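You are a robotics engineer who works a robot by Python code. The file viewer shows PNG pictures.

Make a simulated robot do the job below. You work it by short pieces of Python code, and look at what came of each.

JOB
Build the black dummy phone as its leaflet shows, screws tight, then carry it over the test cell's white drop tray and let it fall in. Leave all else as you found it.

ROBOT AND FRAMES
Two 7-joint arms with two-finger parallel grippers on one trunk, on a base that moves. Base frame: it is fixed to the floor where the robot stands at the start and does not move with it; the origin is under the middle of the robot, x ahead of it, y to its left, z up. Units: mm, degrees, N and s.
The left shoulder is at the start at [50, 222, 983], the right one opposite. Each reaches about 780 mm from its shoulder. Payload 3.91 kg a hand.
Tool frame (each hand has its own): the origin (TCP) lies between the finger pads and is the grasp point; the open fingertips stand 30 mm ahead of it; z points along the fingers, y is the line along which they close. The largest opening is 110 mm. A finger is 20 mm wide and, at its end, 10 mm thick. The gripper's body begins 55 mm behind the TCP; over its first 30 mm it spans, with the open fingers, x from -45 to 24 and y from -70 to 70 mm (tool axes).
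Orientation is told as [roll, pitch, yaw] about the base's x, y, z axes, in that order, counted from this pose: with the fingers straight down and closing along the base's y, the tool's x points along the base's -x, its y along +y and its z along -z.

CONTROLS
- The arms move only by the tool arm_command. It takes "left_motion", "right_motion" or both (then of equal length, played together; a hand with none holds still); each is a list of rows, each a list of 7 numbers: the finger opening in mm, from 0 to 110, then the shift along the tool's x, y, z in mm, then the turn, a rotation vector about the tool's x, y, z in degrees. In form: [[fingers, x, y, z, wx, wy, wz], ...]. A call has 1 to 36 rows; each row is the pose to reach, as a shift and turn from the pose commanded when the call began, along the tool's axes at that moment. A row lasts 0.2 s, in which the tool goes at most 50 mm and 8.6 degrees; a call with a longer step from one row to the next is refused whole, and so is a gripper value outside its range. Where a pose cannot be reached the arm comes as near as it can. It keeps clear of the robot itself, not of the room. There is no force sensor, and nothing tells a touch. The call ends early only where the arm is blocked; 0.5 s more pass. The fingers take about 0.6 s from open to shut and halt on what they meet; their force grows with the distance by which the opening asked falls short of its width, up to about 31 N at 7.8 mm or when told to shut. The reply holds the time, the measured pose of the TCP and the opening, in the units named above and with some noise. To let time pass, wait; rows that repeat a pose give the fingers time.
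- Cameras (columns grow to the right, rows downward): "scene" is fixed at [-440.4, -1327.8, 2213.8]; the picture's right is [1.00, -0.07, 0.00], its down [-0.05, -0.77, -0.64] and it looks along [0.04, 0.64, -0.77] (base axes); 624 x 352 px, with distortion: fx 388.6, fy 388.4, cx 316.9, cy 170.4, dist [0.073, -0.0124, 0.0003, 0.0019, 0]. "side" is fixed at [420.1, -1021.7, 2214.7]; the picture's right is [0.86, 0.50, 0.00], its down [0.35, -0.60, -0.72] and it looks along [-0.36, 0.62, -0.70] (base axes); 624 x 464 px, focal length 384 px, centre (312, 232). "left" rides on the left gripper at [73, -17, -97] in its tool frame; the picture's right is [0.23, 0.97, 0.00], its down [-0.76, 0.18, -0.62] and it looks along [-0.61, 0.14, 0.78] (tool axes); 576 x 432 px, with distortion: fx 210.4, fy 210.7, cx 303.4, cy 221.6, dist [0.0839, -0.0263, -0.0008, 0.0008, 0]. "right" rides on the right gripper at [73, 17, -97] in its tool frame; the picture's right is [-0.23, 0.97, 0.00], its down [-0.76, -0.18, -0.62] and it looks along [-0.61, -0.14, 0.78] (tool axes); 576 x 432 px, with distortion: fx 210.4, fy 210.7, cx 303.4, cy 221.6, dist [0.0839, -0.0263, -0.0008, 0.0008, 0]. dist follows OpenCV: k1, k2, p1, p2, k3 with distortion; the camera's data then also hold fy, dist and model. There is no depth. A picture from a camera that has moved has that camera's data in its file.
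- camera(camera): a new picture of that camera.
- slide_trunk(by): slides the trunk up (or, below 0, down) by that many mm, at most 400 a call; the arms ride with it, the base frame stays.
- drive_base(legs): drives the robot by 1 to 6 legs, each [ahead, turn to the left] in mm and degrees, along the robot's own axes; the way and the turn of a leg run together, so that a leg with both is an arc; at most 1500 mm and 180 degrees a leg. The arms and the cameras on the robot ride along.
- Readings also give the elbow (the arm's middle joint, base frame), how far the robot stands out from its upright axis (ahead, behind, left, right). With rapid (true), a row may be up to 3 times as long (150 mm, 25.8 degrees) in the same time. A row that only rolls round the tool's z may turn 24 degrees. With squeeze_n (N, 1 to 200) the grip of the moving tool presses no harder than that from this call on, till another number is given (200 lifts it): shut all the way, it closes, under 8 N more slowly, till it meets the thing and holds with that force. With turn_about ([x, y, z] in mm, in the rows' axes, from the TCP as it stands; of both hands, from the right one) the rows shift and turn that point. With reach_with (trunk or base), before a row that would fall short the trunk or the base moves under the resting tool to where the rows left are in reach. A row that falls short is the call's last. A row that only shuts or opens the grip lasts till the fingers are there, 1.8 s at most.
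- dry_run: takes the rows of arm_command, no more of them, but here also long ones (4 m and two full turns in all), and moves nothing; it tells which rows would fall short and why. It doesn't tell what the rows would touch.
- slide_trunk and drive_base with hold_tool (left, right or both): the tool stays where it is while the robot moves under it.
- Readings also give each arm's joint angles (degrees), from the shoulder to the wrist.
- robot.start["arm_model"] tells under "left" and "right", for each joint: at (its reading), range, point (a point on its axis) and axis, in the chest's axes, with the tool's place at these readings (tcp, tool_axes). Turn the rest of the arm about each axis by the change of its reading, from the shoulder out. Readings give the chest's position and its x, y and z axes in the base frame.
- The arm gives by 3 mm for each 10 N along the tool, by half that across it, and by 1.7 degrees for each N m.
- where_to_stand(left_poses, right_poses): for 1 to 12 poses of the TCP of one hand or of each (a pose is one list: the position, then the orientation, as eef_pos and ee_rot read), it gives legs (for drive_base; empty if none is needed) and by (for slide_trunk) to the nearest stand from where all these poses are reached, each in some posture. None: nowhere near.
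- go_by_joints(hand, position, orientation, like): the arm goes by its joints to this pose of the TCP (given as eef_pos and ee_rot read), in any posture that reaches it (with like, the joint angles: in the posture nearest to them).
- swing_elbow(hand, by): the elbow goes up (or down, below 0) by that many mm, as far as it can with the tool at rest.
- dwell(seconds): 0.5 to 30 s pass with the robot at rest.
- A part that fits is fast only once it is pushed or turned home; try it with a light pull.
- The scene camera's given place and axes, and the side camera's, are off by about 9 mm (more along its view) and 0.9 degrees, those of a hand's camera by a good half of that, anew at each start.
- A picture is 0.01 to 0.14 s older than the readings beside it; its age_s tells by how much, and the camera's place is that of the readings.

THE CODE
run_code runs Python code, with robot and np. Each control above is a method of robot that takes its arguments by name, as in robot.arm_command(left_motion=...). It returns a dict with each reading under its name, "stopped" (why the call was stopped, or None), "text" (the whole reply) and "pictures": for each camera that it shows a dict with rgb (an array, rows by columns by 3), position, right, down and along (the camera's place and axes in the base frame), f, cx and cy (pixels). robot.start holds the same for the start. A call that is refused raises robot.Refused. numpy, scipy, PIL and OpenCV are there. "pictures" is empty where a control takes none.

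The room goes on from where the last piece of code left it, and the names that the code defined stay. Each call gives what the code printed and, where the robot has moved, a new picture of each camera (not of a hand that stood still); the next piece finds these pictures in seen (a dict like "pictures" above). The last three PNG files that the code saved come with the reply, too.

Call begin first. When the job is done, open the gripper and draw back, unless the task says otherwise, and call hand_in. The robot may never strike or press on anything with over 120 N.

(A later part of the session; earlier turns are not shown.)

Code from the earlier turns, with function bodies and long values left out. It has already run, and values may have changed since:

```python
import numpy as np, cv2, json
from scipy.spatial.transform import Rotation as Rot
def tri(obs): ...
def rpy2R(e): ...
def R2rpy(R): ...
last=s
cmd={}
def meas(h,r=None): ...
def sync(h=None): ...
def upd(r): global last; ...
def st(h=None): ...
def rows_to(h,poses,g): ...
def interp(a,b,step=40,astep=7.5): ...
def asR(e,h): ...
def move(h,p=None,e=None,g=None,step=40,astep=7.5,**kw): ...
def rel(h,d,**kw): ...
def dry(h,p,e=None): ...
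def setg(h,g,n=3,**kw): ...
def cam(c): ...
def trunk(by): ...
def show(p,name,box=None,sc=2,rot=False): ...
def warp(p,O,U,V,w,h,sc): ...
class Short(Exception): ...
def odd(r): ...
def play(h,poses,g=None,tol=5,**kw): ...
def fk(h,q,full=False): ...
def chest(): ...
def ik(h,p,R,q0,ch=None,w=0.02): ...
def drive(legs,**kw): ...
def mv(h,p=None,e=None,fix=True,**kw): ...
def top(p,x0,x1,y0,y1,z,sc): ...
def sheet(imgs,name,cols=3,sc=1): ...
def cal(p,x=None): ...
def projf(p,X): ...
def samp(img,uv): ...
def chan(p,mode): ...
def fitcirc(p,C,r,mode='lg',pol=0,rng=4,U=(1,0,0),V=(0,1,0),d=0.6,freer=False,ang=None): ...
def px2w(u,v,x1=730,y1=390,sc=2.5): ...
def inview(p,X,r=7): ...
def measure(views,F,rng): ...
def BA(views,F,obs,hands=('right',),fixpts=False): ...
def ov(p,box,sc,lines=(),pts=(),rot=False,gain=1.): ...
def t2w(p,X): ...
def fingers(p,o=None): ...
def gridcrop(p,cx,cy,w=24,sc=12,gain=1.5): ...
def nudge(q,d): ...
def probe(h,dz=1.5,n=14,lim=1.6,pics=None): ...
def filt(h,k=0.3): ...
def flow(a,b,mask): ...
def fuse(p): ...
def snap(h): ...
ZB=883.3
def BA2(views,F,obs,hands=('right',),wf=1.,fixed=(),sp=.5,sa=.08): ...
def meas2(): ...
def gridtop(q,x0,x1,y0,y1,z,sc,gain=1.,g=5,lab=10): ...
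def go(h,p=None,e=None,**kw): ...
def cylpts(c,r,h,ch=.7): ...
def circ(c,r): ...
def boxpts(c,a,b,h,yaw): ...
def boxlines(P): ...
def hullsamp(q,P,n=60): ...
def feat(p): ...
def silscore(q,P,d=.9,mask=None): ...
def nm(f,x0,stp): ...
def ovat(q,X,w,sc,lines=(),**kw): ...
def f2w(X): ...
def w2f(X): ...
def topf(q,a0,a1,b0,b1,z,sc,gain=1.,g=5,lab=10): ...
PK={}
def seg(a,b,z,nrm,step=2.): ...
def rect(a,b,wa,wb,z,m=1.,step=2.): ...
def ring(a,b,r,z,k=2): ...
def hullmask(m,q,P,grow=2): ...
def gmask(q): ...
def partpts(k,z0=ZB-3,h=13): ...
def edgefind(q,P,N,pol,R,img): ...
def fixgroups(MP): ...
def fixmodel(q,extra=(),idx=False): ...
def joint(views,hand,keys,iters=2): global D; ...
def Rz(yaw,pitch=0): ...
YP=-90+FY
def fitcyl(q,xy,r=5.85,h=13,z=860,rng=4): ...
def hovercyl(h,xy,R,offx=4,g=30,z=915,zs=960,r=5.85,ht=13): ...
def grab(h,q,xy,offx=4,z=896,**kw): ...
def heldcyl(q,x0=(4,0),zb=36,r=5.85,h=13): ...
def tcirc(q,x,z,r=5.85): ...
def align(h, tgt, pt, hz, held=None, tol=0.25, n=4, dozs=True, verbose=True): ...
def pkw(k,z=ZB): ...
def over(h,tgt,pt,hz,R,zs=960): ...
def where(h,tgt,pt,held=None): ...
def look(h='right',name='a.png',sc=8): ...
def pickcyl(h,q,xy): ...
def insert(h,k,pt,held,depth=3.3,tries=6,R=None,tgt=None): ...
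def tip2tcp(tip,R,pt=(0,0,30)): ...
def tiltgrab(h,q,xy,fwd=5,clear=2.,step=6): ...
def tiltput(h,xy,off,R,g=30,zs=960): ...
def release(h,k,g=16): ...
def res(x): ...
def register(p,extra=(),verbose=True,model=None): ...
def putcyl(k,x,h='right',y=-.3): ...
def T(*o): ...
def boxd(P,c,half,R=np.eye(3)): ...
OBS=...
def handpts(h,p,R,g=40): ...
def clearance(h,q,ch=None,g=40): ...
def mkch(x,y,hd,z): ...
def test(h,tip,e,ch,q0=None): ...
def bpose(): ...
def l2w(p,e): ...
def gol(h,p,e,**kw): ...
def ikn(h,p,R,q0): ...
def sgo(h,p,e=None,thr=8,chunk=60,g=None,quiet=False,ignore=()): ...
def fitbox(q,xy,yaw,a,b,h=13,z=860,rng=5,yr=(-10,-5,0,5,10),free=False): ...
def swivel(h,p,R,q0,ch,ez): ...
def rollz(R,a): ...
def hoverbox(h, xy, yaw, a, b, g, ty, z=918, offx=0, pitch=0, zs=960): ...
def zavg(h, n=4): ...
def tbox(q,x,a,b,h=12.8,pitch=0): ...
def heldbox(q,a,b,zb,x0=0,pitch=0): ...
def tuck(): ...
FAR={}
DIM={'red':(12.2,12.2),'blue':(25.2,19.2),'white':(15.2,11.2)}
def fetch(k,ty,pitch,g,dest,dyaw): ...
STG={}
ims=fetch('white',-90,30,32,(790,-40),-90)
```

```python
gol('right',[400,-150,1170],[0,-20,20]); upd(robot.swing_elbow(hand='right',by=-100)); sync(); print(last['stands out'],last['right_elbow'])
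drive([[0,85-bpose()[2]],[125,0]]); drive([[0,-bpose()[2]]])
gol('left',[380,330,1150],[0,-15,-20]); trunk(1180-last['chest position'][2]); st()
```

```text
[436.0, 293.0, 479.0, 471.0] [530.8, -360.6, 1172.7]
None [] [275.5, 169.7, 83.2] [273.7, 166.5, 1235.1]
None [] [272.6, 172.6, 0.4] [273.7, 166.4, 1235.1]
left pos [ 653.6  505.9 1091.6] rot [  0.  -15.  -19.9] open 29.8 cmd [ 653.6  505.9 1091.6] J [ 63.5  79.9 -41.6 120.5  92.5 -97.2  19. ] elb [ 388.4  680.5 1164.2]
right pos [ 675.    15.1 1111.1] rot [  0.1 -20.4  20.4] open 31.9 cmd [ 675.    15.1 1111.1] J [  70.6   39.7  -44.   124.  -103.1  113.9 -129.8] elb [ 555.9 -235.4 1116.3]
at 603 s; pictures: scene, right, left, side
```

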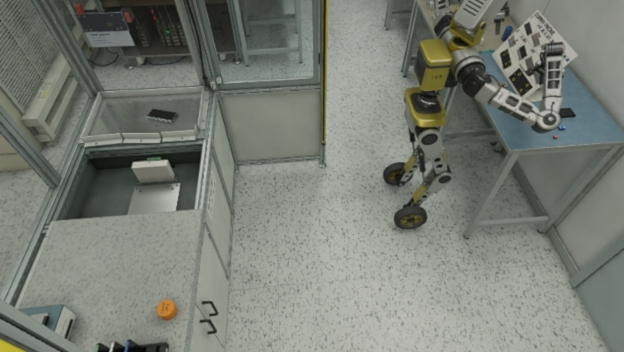

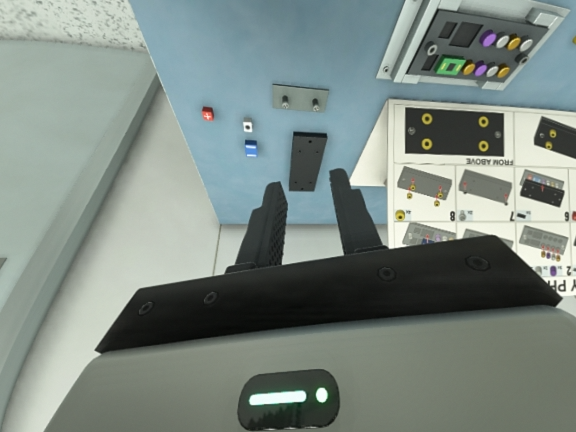

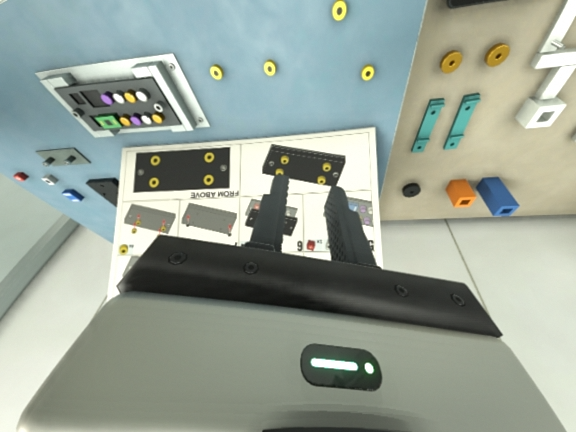

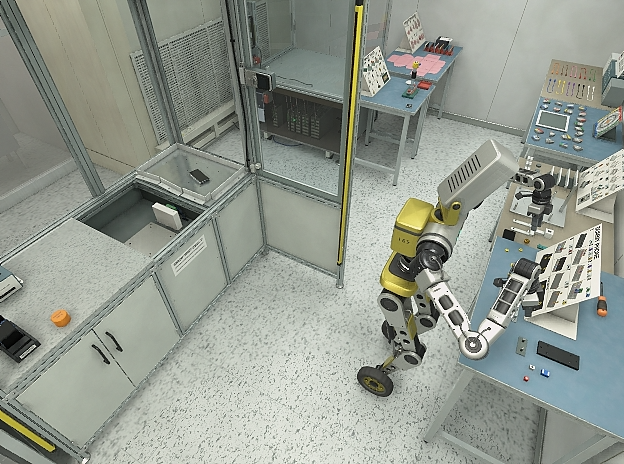

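```python
DIM={'red':(12.4,12.4),'blue':(25.3,19.3),'white':(15.4,11.4)}
def shallow(h,k,ty,g,zt=900.5,offx=0):
    a,b=DIM[k]; q,x=hoverbox(h,STG[k][:2],STG[k][2],a,b,g,ty)
    R=Rz(x[2]+ty); move(h,None,R); d=x[:2]-R[:2,0]*offx-q['tcp'][0][:2]; rel(h,[*d,-9],step=6); e=zavg(h,6)
    rel(h,[0,0,zt-e[2]-cmd[h][0][2]],step=3); q1=cal(snap(h))
    ta,tb=(a,b) if ty%180==0 else (b,a)
    x1,f=nm(lambda x:-silscore(q1,t2w(q1,boxpts([x[0],x[1],zt-860-12.8],ta,tb,12.8,x[2]))),[offx,0,0],np.array([.5,.5,2])); print('before closing',x1,f)
    setg(h,0,2); print('opening',last[h+'_opening']); rel(h,[0,0,40],step=10); q3=cal(snap(h))
    xh=heldbox(q3,ta,tb,zt-860,offx); print('held',xh)
    sheet([ovat(k_,t2w(k_,[0,0,34]),36,9,boxlines(tbox(k_,xx,ta,tb)),gain=1.4) for k_,xx in((q1,[x1[0],x1[1],zt-860]),(q3,xh))],'a.png',2)
    return x1,xh
go('right',[720,-30,1020],[0,0,0]); upd(robot.swing_elbow(hand='right',by=80)); sync('right')
x1,xh=shallow('right','blue',0,36); st('right')
```

```text
box [836.35 -38.93   1.19] -4.56 tcp [837.06 -38.11 916.42]
z offs [-0.63 -0.87 -1.3  -0.85 -0.4   1.16]
before closing [1.4  0.68 0.7 ] -4.701333362137242
opening 19.0
held [ 1.68  0.1  40.5 ]
right pos [835.2 -38.9 940.7] rot [0.  0.  1.4] open 19.0 cmd [835.26 -39.5  940.98] J [  92.2   29.8 -105.2   66.2  -82.4   77.9 -145.8] elb [ 590.9 -185.9 1188.8]
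at 615 s; pictures: scene, right, side, a.png
```

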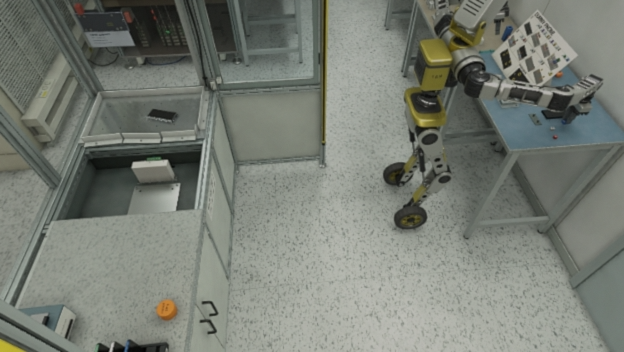

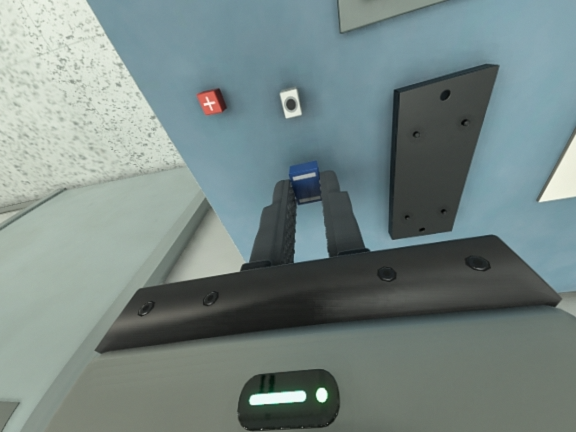

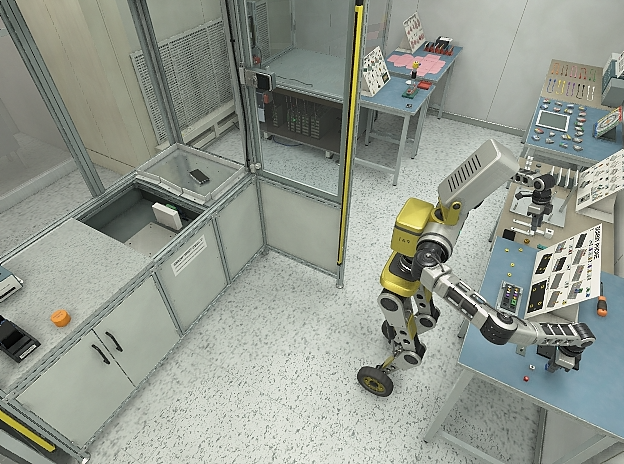

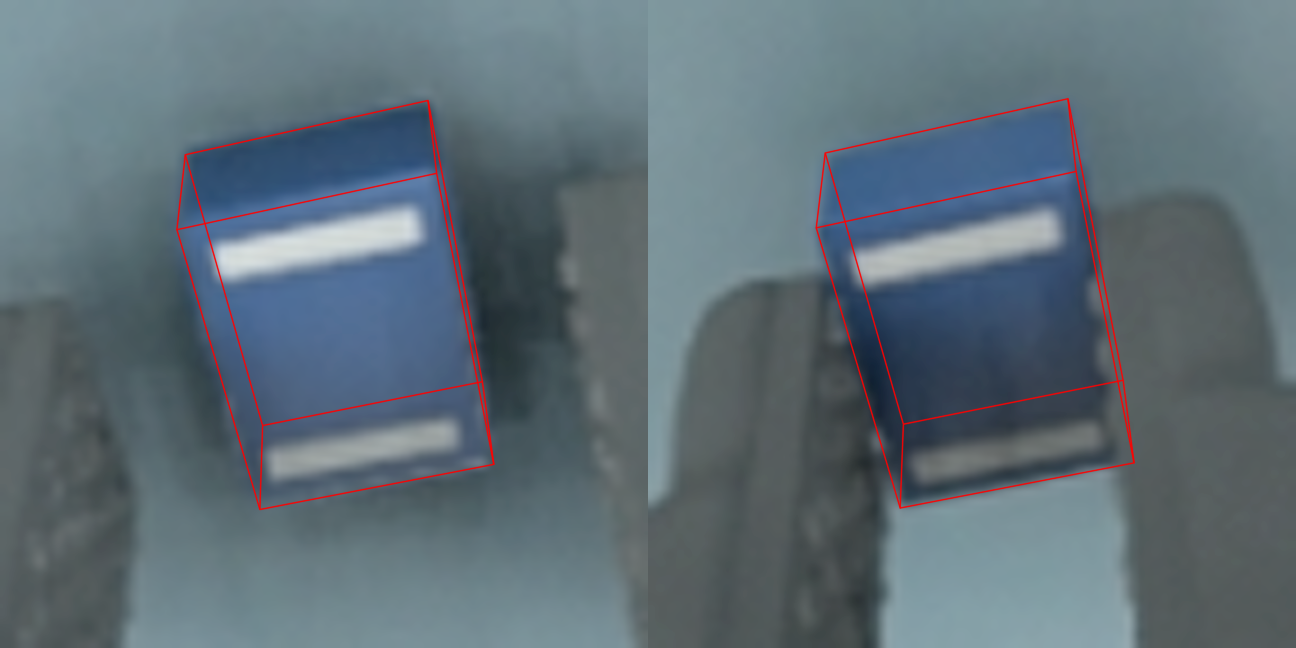

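```python
def pklines(k,z=ZB): v=PK[k]; return f2w(boxpts([v[0],v[1],z],v[2]+.3,v[3]+.3,0,0)[[0,1,2,3,0]])
def enter(h,k,pt,ta,tb,R=None,dep=1.2,skip=False):
    held=boxpts([pt[0],pt[1],pt[2]-13],ta,tb,13,0); T=pkw(k)
    if not skip:
        over(h,T,pt,13,Rz(YP) if R is None else R); align(h,T,pt,13,held,.5,2,verbose=False); rel(h,[0,0,-11],step=4)
    q,e=align(h,T,pt,1.0,held,.3,5); q0=q
    rel(h,[e[0]*.5,e[1]*.5,e[2]-1.0-dep],step=1.2); q,e=where(h,T,pt,held)
    sheet([ovat(k_,T,40,9,[(pklines(k),(0,255,0)),tbox(k_,pt,ta,tb)[[4,5,6,7,4]]],gain=1.6) for k_ in(q0,q)],'b.png',2); return q,e,held
pt=np.array([1.55,-.1,40.5]); q,e,held=enter('right','blue',pt,25.3,19.3)
```

```text
err [ 0.15  0.25 -1.18] tcp-cmd [-0.11 -0.34  0.  ] rot [ -0.08  -0.03 -89.27]
  err [ 0.18  0.1  -0.41] tcp-cmd [-0.33 -0.39  0.23] rot [ -0.01  -0.05 -89.34]
  at [ 0.34  0.47 -1.39] cmd [ 0.24  0.38 -1.43] rot [ -0.05   0.01 -89.37] [0.0, 0.1, -89.3] 19.0
at 622 s; pictures: scene, right, side, b.png
```

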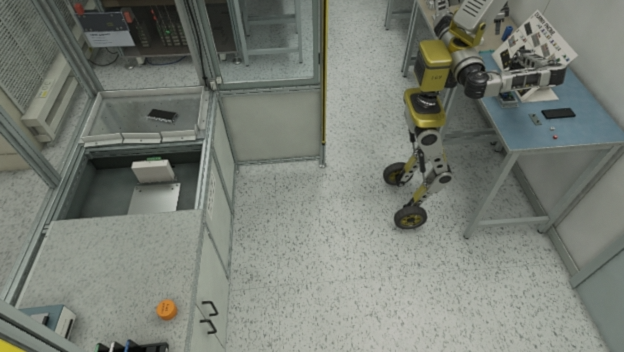

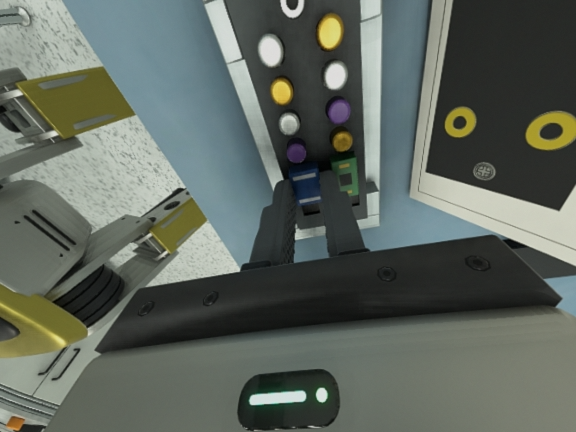

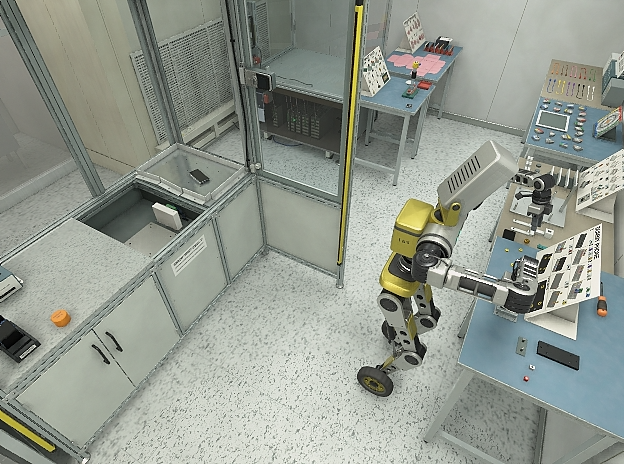

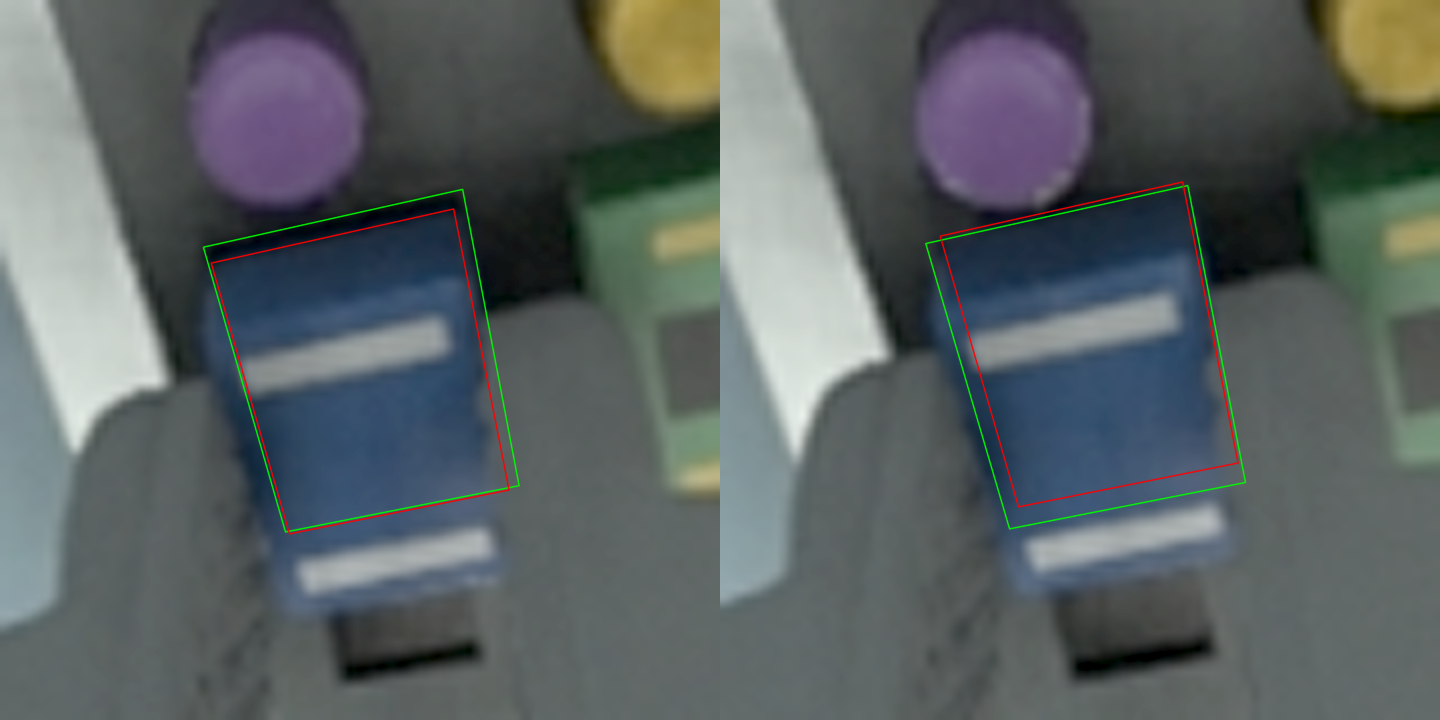

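```python
release('right','blue',22.3); go('right',[*f2w([0,-30,0])[:2],950],g=60); q=look('right')
```

```text
at 624 s; pictures: scene, right, side, a.png
```

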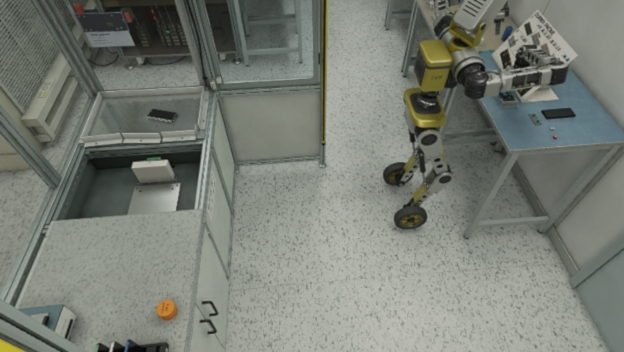

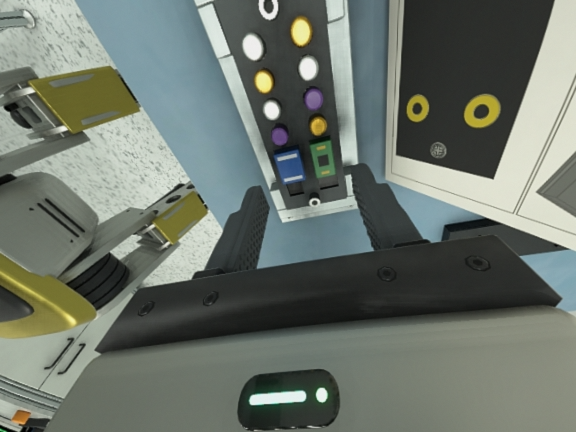

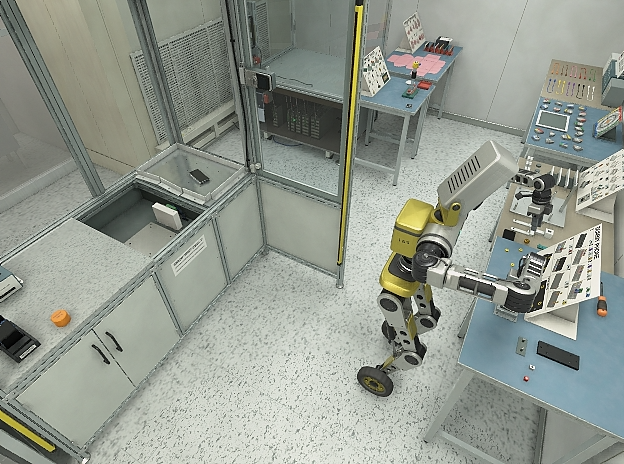

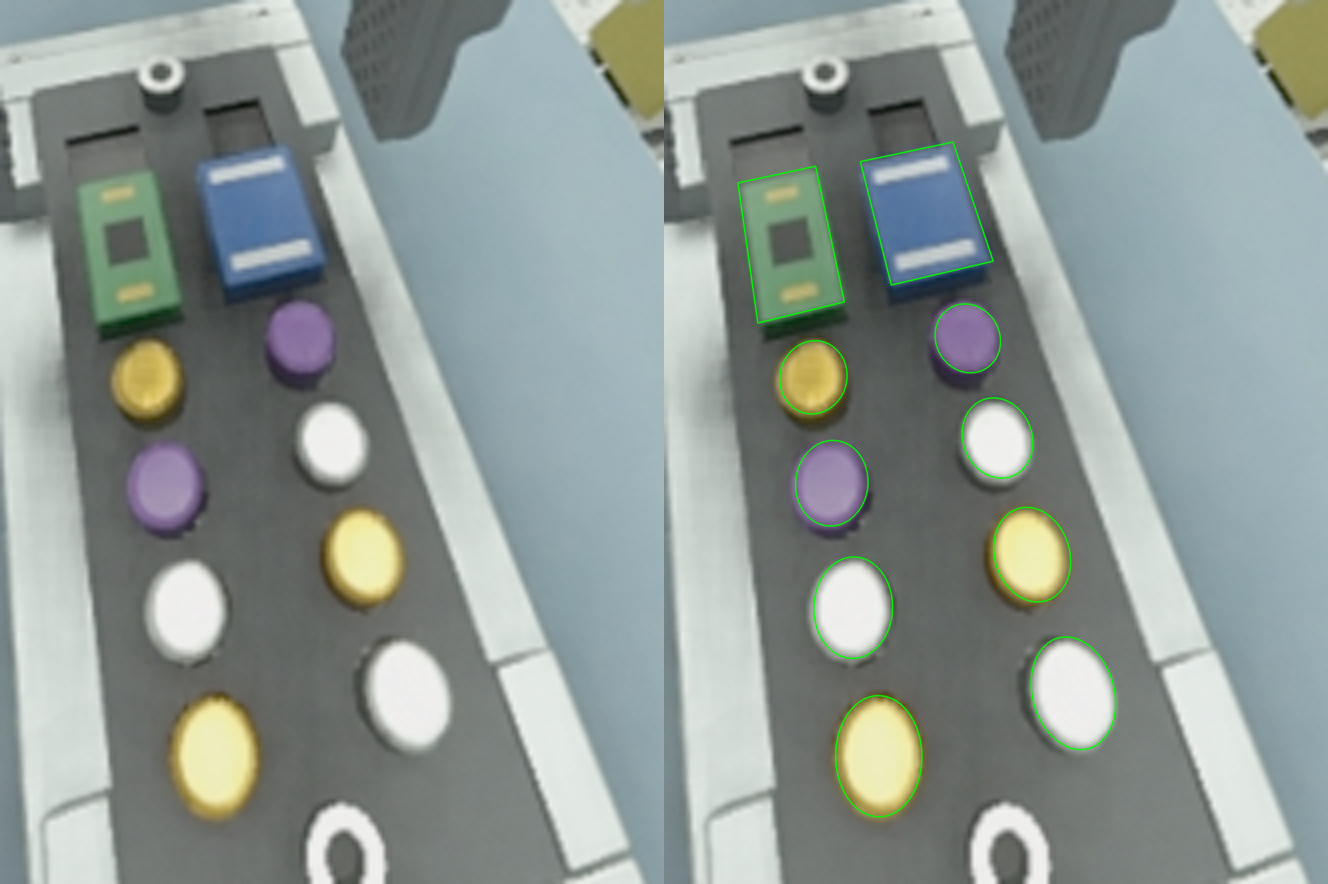

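```python
x1,xh=shallow('right','white',-90,30,zt=900.6,offx=-4)
assert 14<last['right_opening']<16 and abs(xh[0]+4)<2
pt=np.array([(x1[0]+xh[0])/2,-.1,40.6]); q,e,held=enter('right','white',pt,11.4,15.4)
```

```text
box [789.83 -41.35   0.98] -4.77 tcp [791.25 -41.19 919.42]
z offs [ 0.23  0.14 -0.7  -0.88 -0.38 -0.08]
before closing [-3.67  0.26 -0.29] -4.766545994760736
opening 14.8
held [-3.79 -1.21 40.6 ]
  err [ 0.31  0.3  -1.76] tcp-cmd [-0.47 -0.53  0.87] rot [ -0.23   0.21 -89.34]
  err [ 0.29 -0.12 -0.84] tcp-cmd [-0.81 -0.37  1.45] rot [ -0.09   0.22 -89.39]
  err [ 0.29 -0.22 -0.54] tcp-cmd [-1.06 -0.17  1.86] rot [ -0.09   0.22 -89.4 ]
  err [0.33 0.02 0.67] tcp-cmd [-1.32 -0.22  1.11] rot [ -0.12   0.21 -89.38]
  err [ 0.34 -0.    0.72] tcp-cmd [-1.61 -0.21  0.49] rot [ -0.12   0.21 -89.39]
  at [-0.33 -0.45 -0.65] cmd [ 1.48  0.15 -1.68] rot [ -0.15   0.2  -89.41] [-0.1, 0.2, -89.4] 14.8
at 641 s; pictures: scene, right, side, a.png, b.png
```

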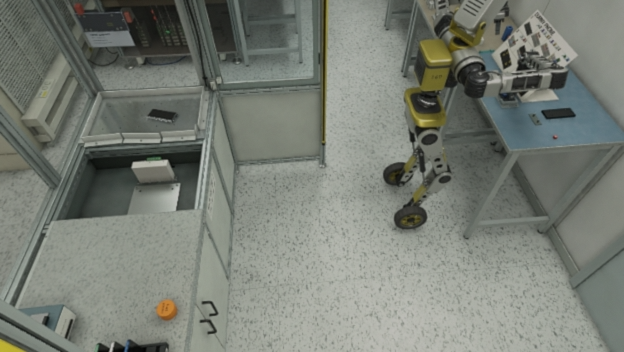

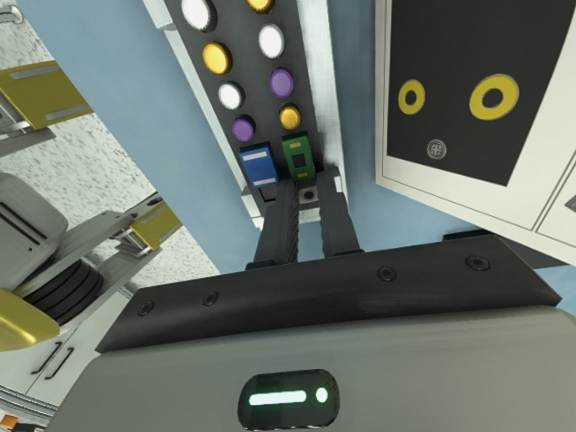

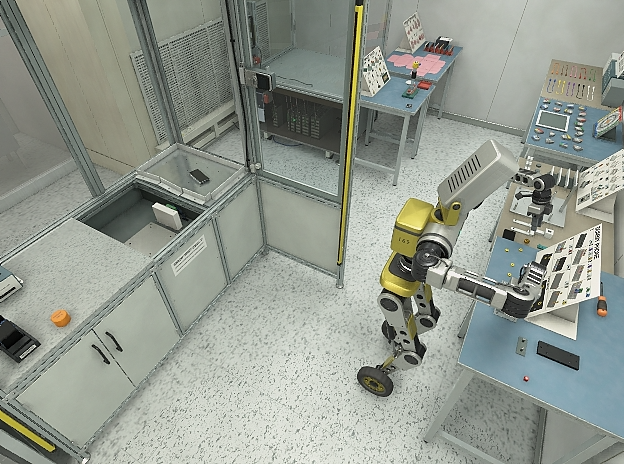

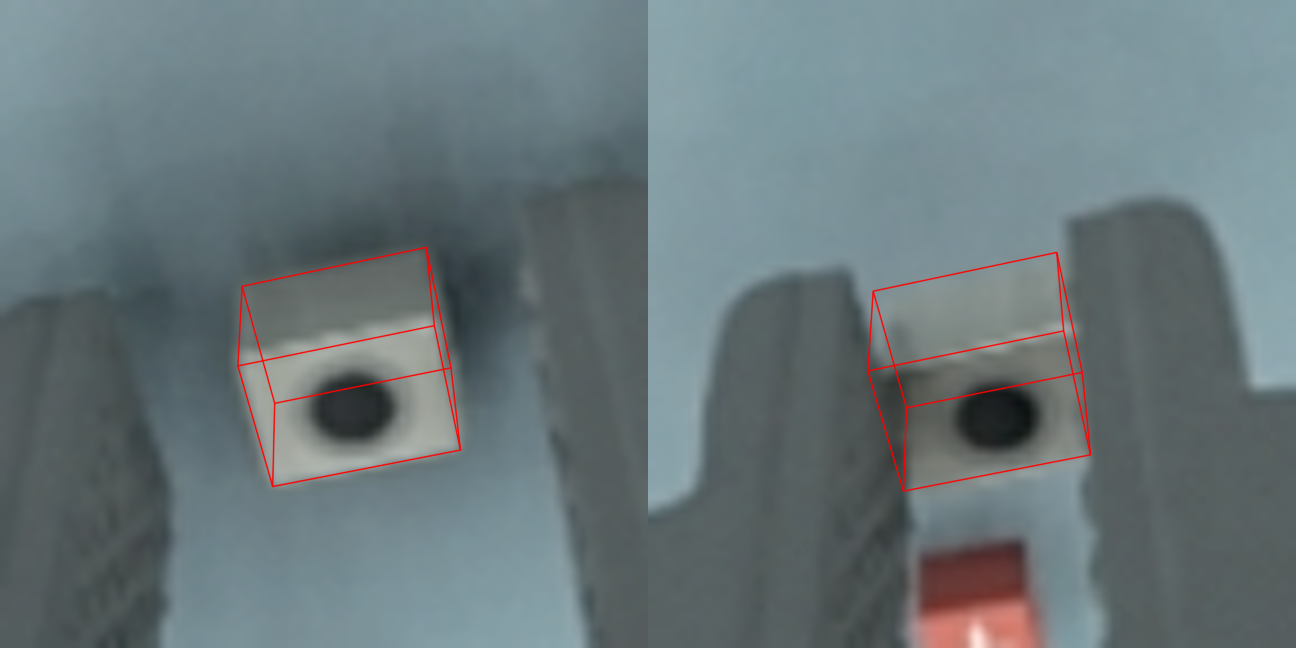

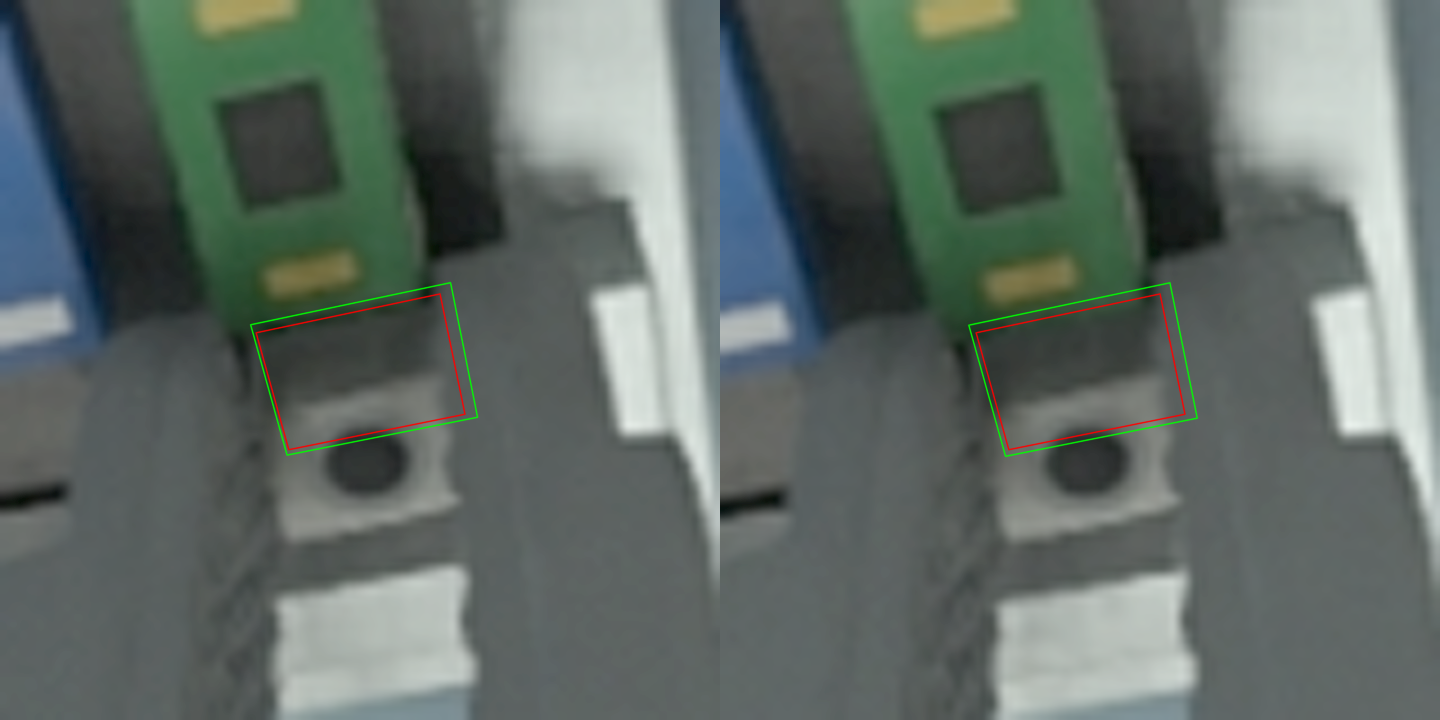

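```python
rel('right',[-1,0,20],step=5); go('right',[690,90,945]); q=cal(snap('right'))
def tb2(q,x,a,b,h=12.8):
    # x: top-centre x,y,z in the tool, pitch
    P=boxpts([0,0,0],a,b,h,0)@Rot.from_euler('y',x[3],degrees=True).as_matrix().T; return t2w(q,P+np.array(x[:3]))
sheet([ovat(q,t2w(q,[-4,0,34]),24,12,L,gain=1.5) for L in((),boxlines(tb2(q,[-4,-.1,27.8,0],11.4,15.4)),boxlines(tb2(q,[-4.6,-.1,27.8,12],11.4,15.4)))],'a.png',3)
```

```text
at 643 s; pictures: scene, right, side, a.png
```

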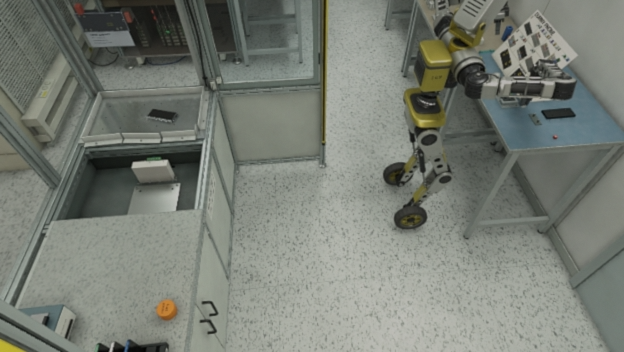

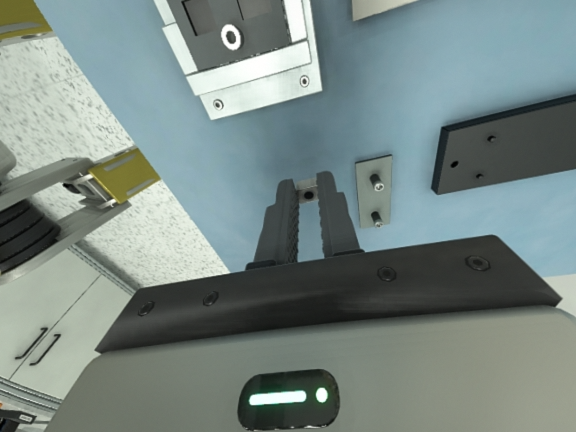

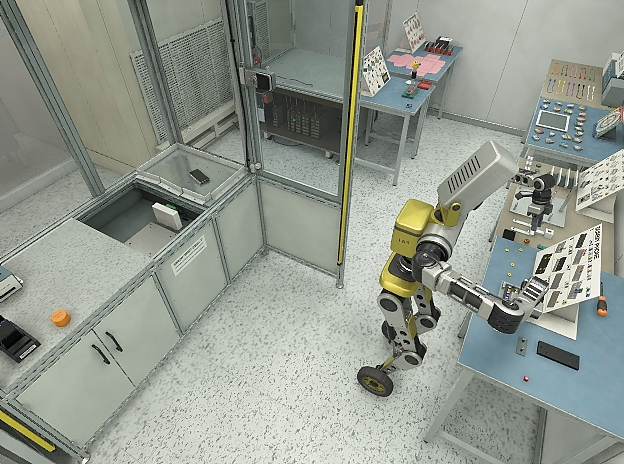

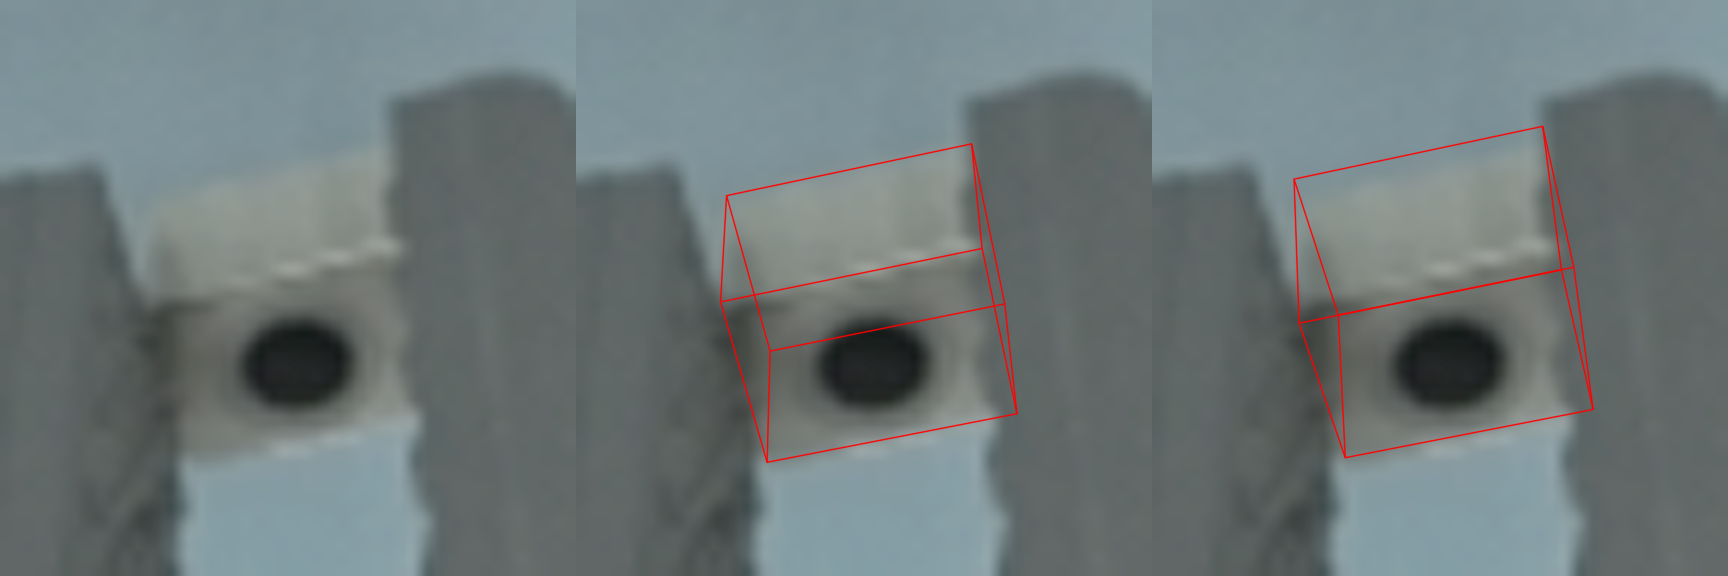

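```python
pt=np.array([-4.1,-.1,40.6]); q,e,held=enter('right','white',pt,11.4,15.4,dep=1.6)
```

```text
err [-0.36 -1.34 -2.  ] tcp-cmd [-0.14  0.59  1.08] rot [  0.01   0.2  -89.63]
  err [-0.19 -0.05  0.41] tcp-cmd [0.01 0.45 0.37] rot [ -0.01   0.19 -89.64]
  at [ 0.35  0.22 -0.33] cmd [ 0.14 -0.48 -1.97] rot [ -0.     0.14 -89.65] [0.0, 0.2, -89.6] 14.8
at 648 s; pictures: scene, right, side, b.png
```

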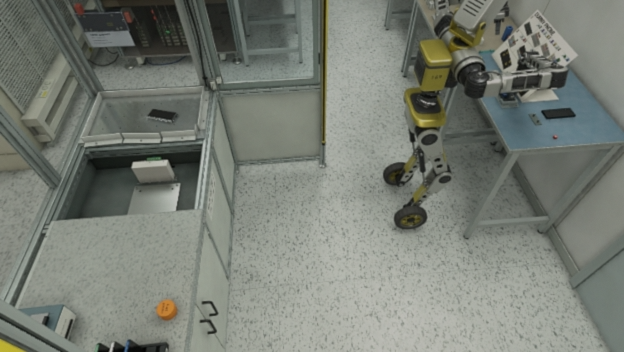

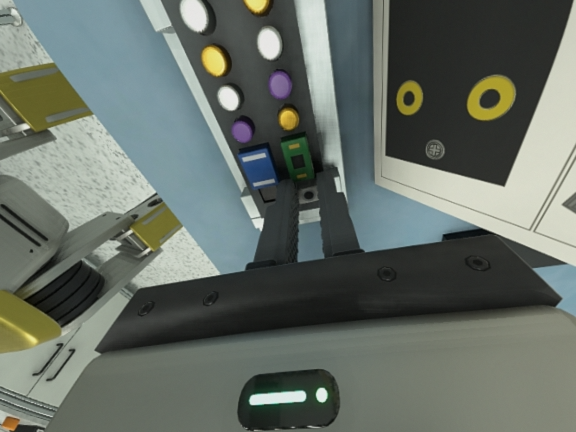

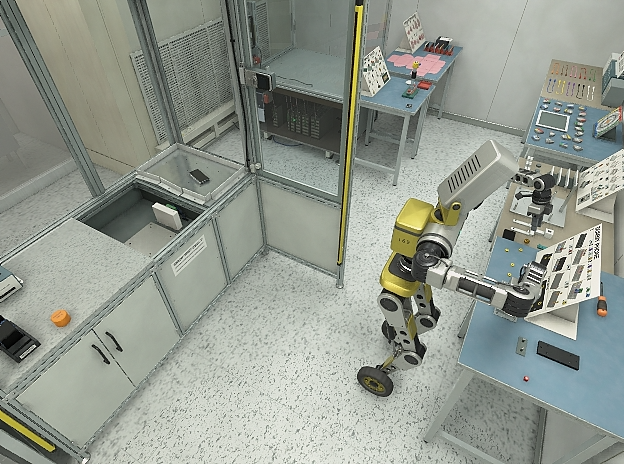

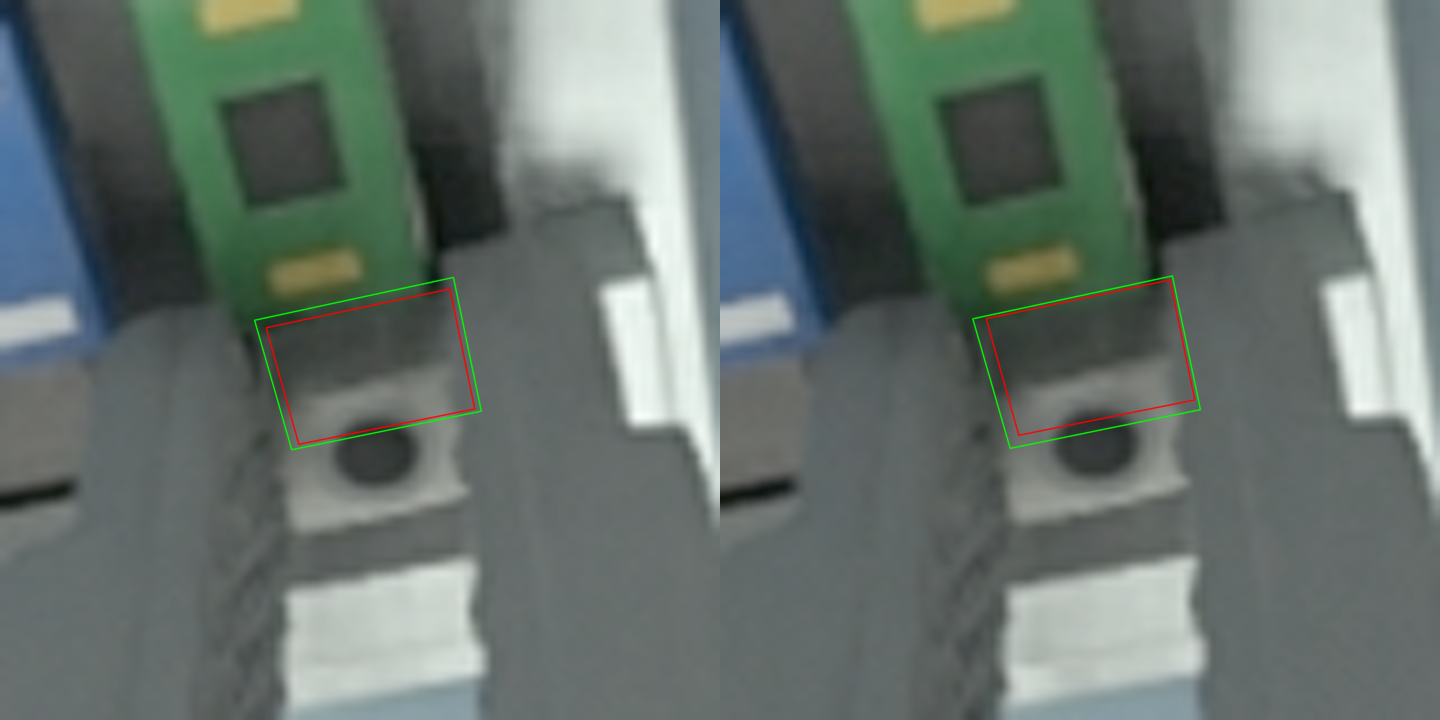

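```python
rel('right',[-.1,0,.9]); q,e=where('right',pkw('white'),pt,held)
release('right','white',18.3); go('right',[*f2w([0,-60,0])[:2],945],g=60); q=look('right')
```

```text
at [ 0.27  0.23 -0.57] cmd [ 0.04 -0.48 -1.07] rot [ -0.01   0.13 -89.65] [0.0, 0.2, -89.6] 14.8
at 651 s; pictures: scene, right, side, a.png
```

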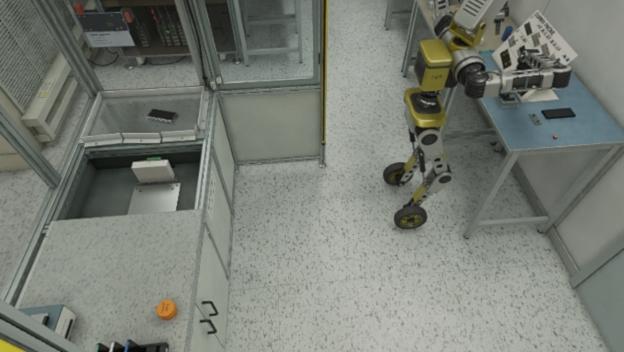

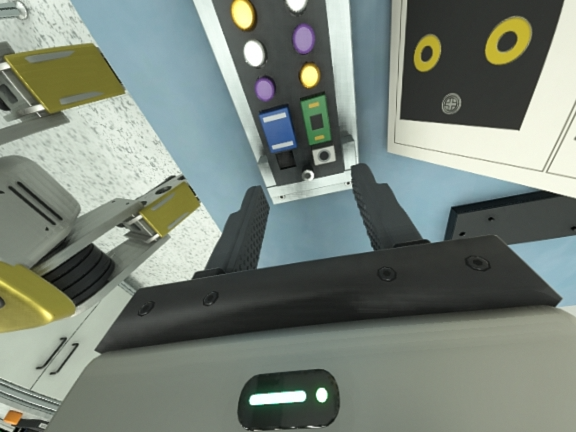

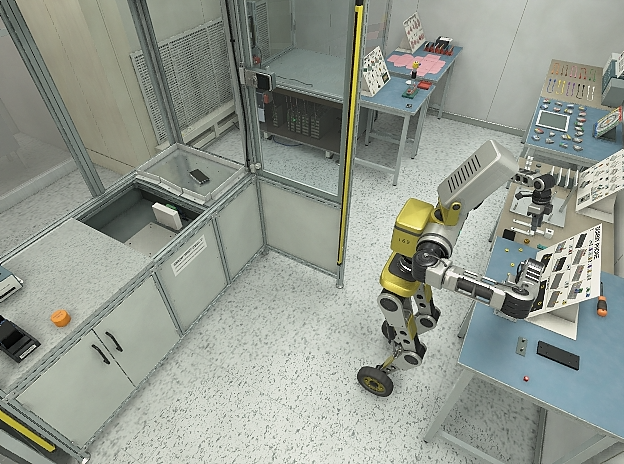

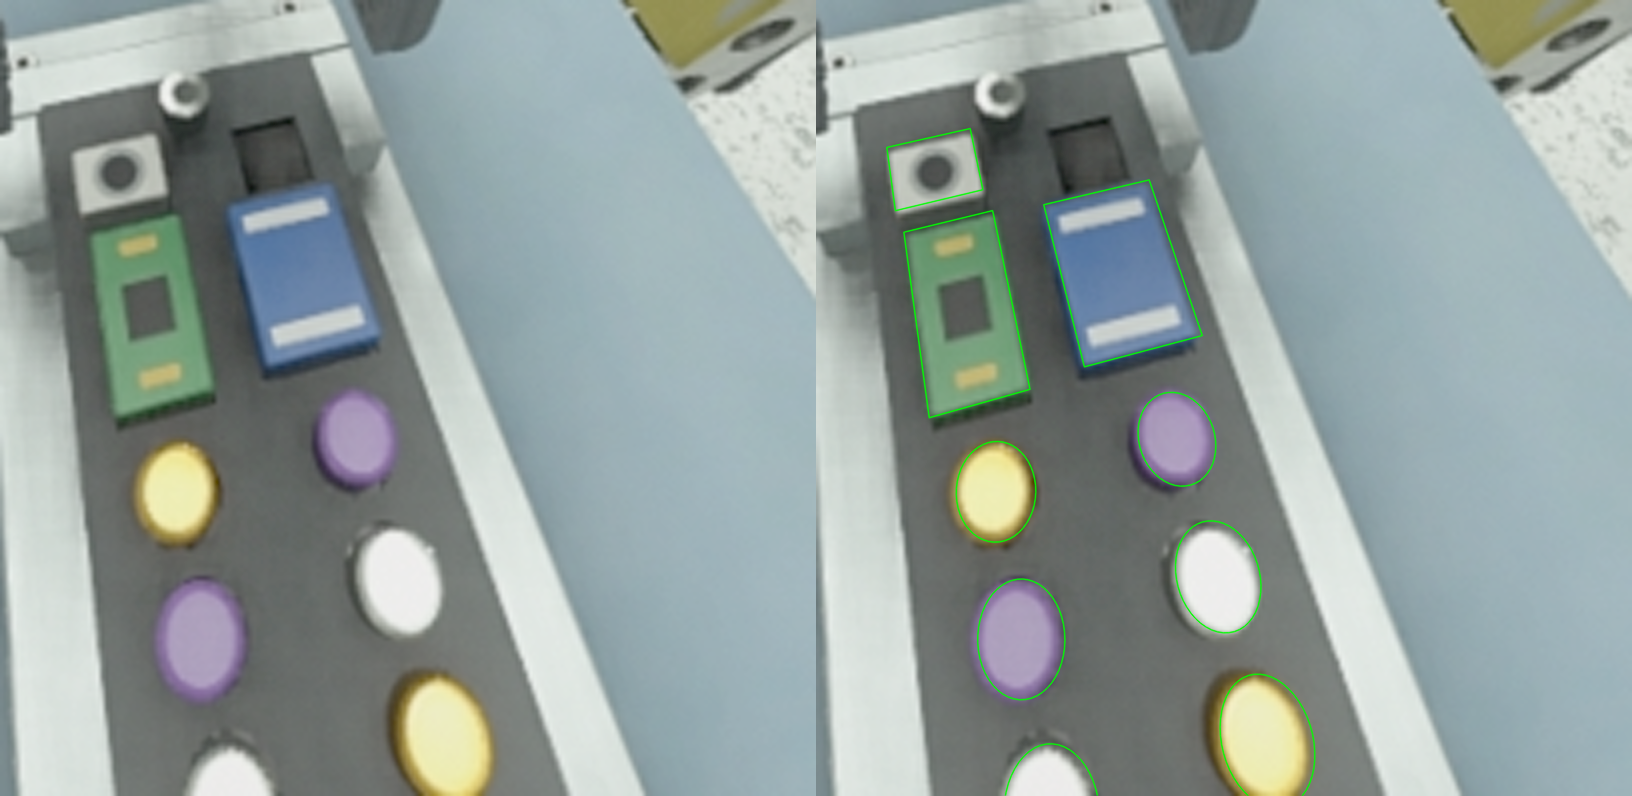

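```python
x1,xh=shallow('right','red',0,28,zt=900.8,offx=-4.3)
assert 11<last['right_opening']<13 and abs(xh[0]+4.3)<2
pt=np.array([(x1[0]+xh[0])/2,-.1,40.8]); q,e,held=enter('right','red',pt,12.4,12.4,dep=1.1)
```

```text
box [778.61 -95.68 -91.04] -7.16 tcp [779.71 -95.33 920.06]
z offs [1.14 0.25 0.93 1.66 0.35 0.85]
before closing [-4.71  0.57  0.71] -6.836139902296117
opening 12.0
held [-4.84 -0.84 40.8 ]
  err [-1.15 -0.75 -2.11] tcp-cmd [ 0.72 -0.03  1.23] rot [  0.12  -0.1  -89.23]
  err [-0.09  0.25 -0.34] tcp-cmd [ 0.66 -0.39  1.25] rot [  0.08  -0.1  -89.24]
  at [-0.32  0.02 -0.42] cmd [-0.64  0.3  -2.36] rot [  0.09  -0.11 -89.25] [0.1, -0.1, -89.2] 12.0
at 669 s; pictures: scene, right, side, a.png, b.png
```

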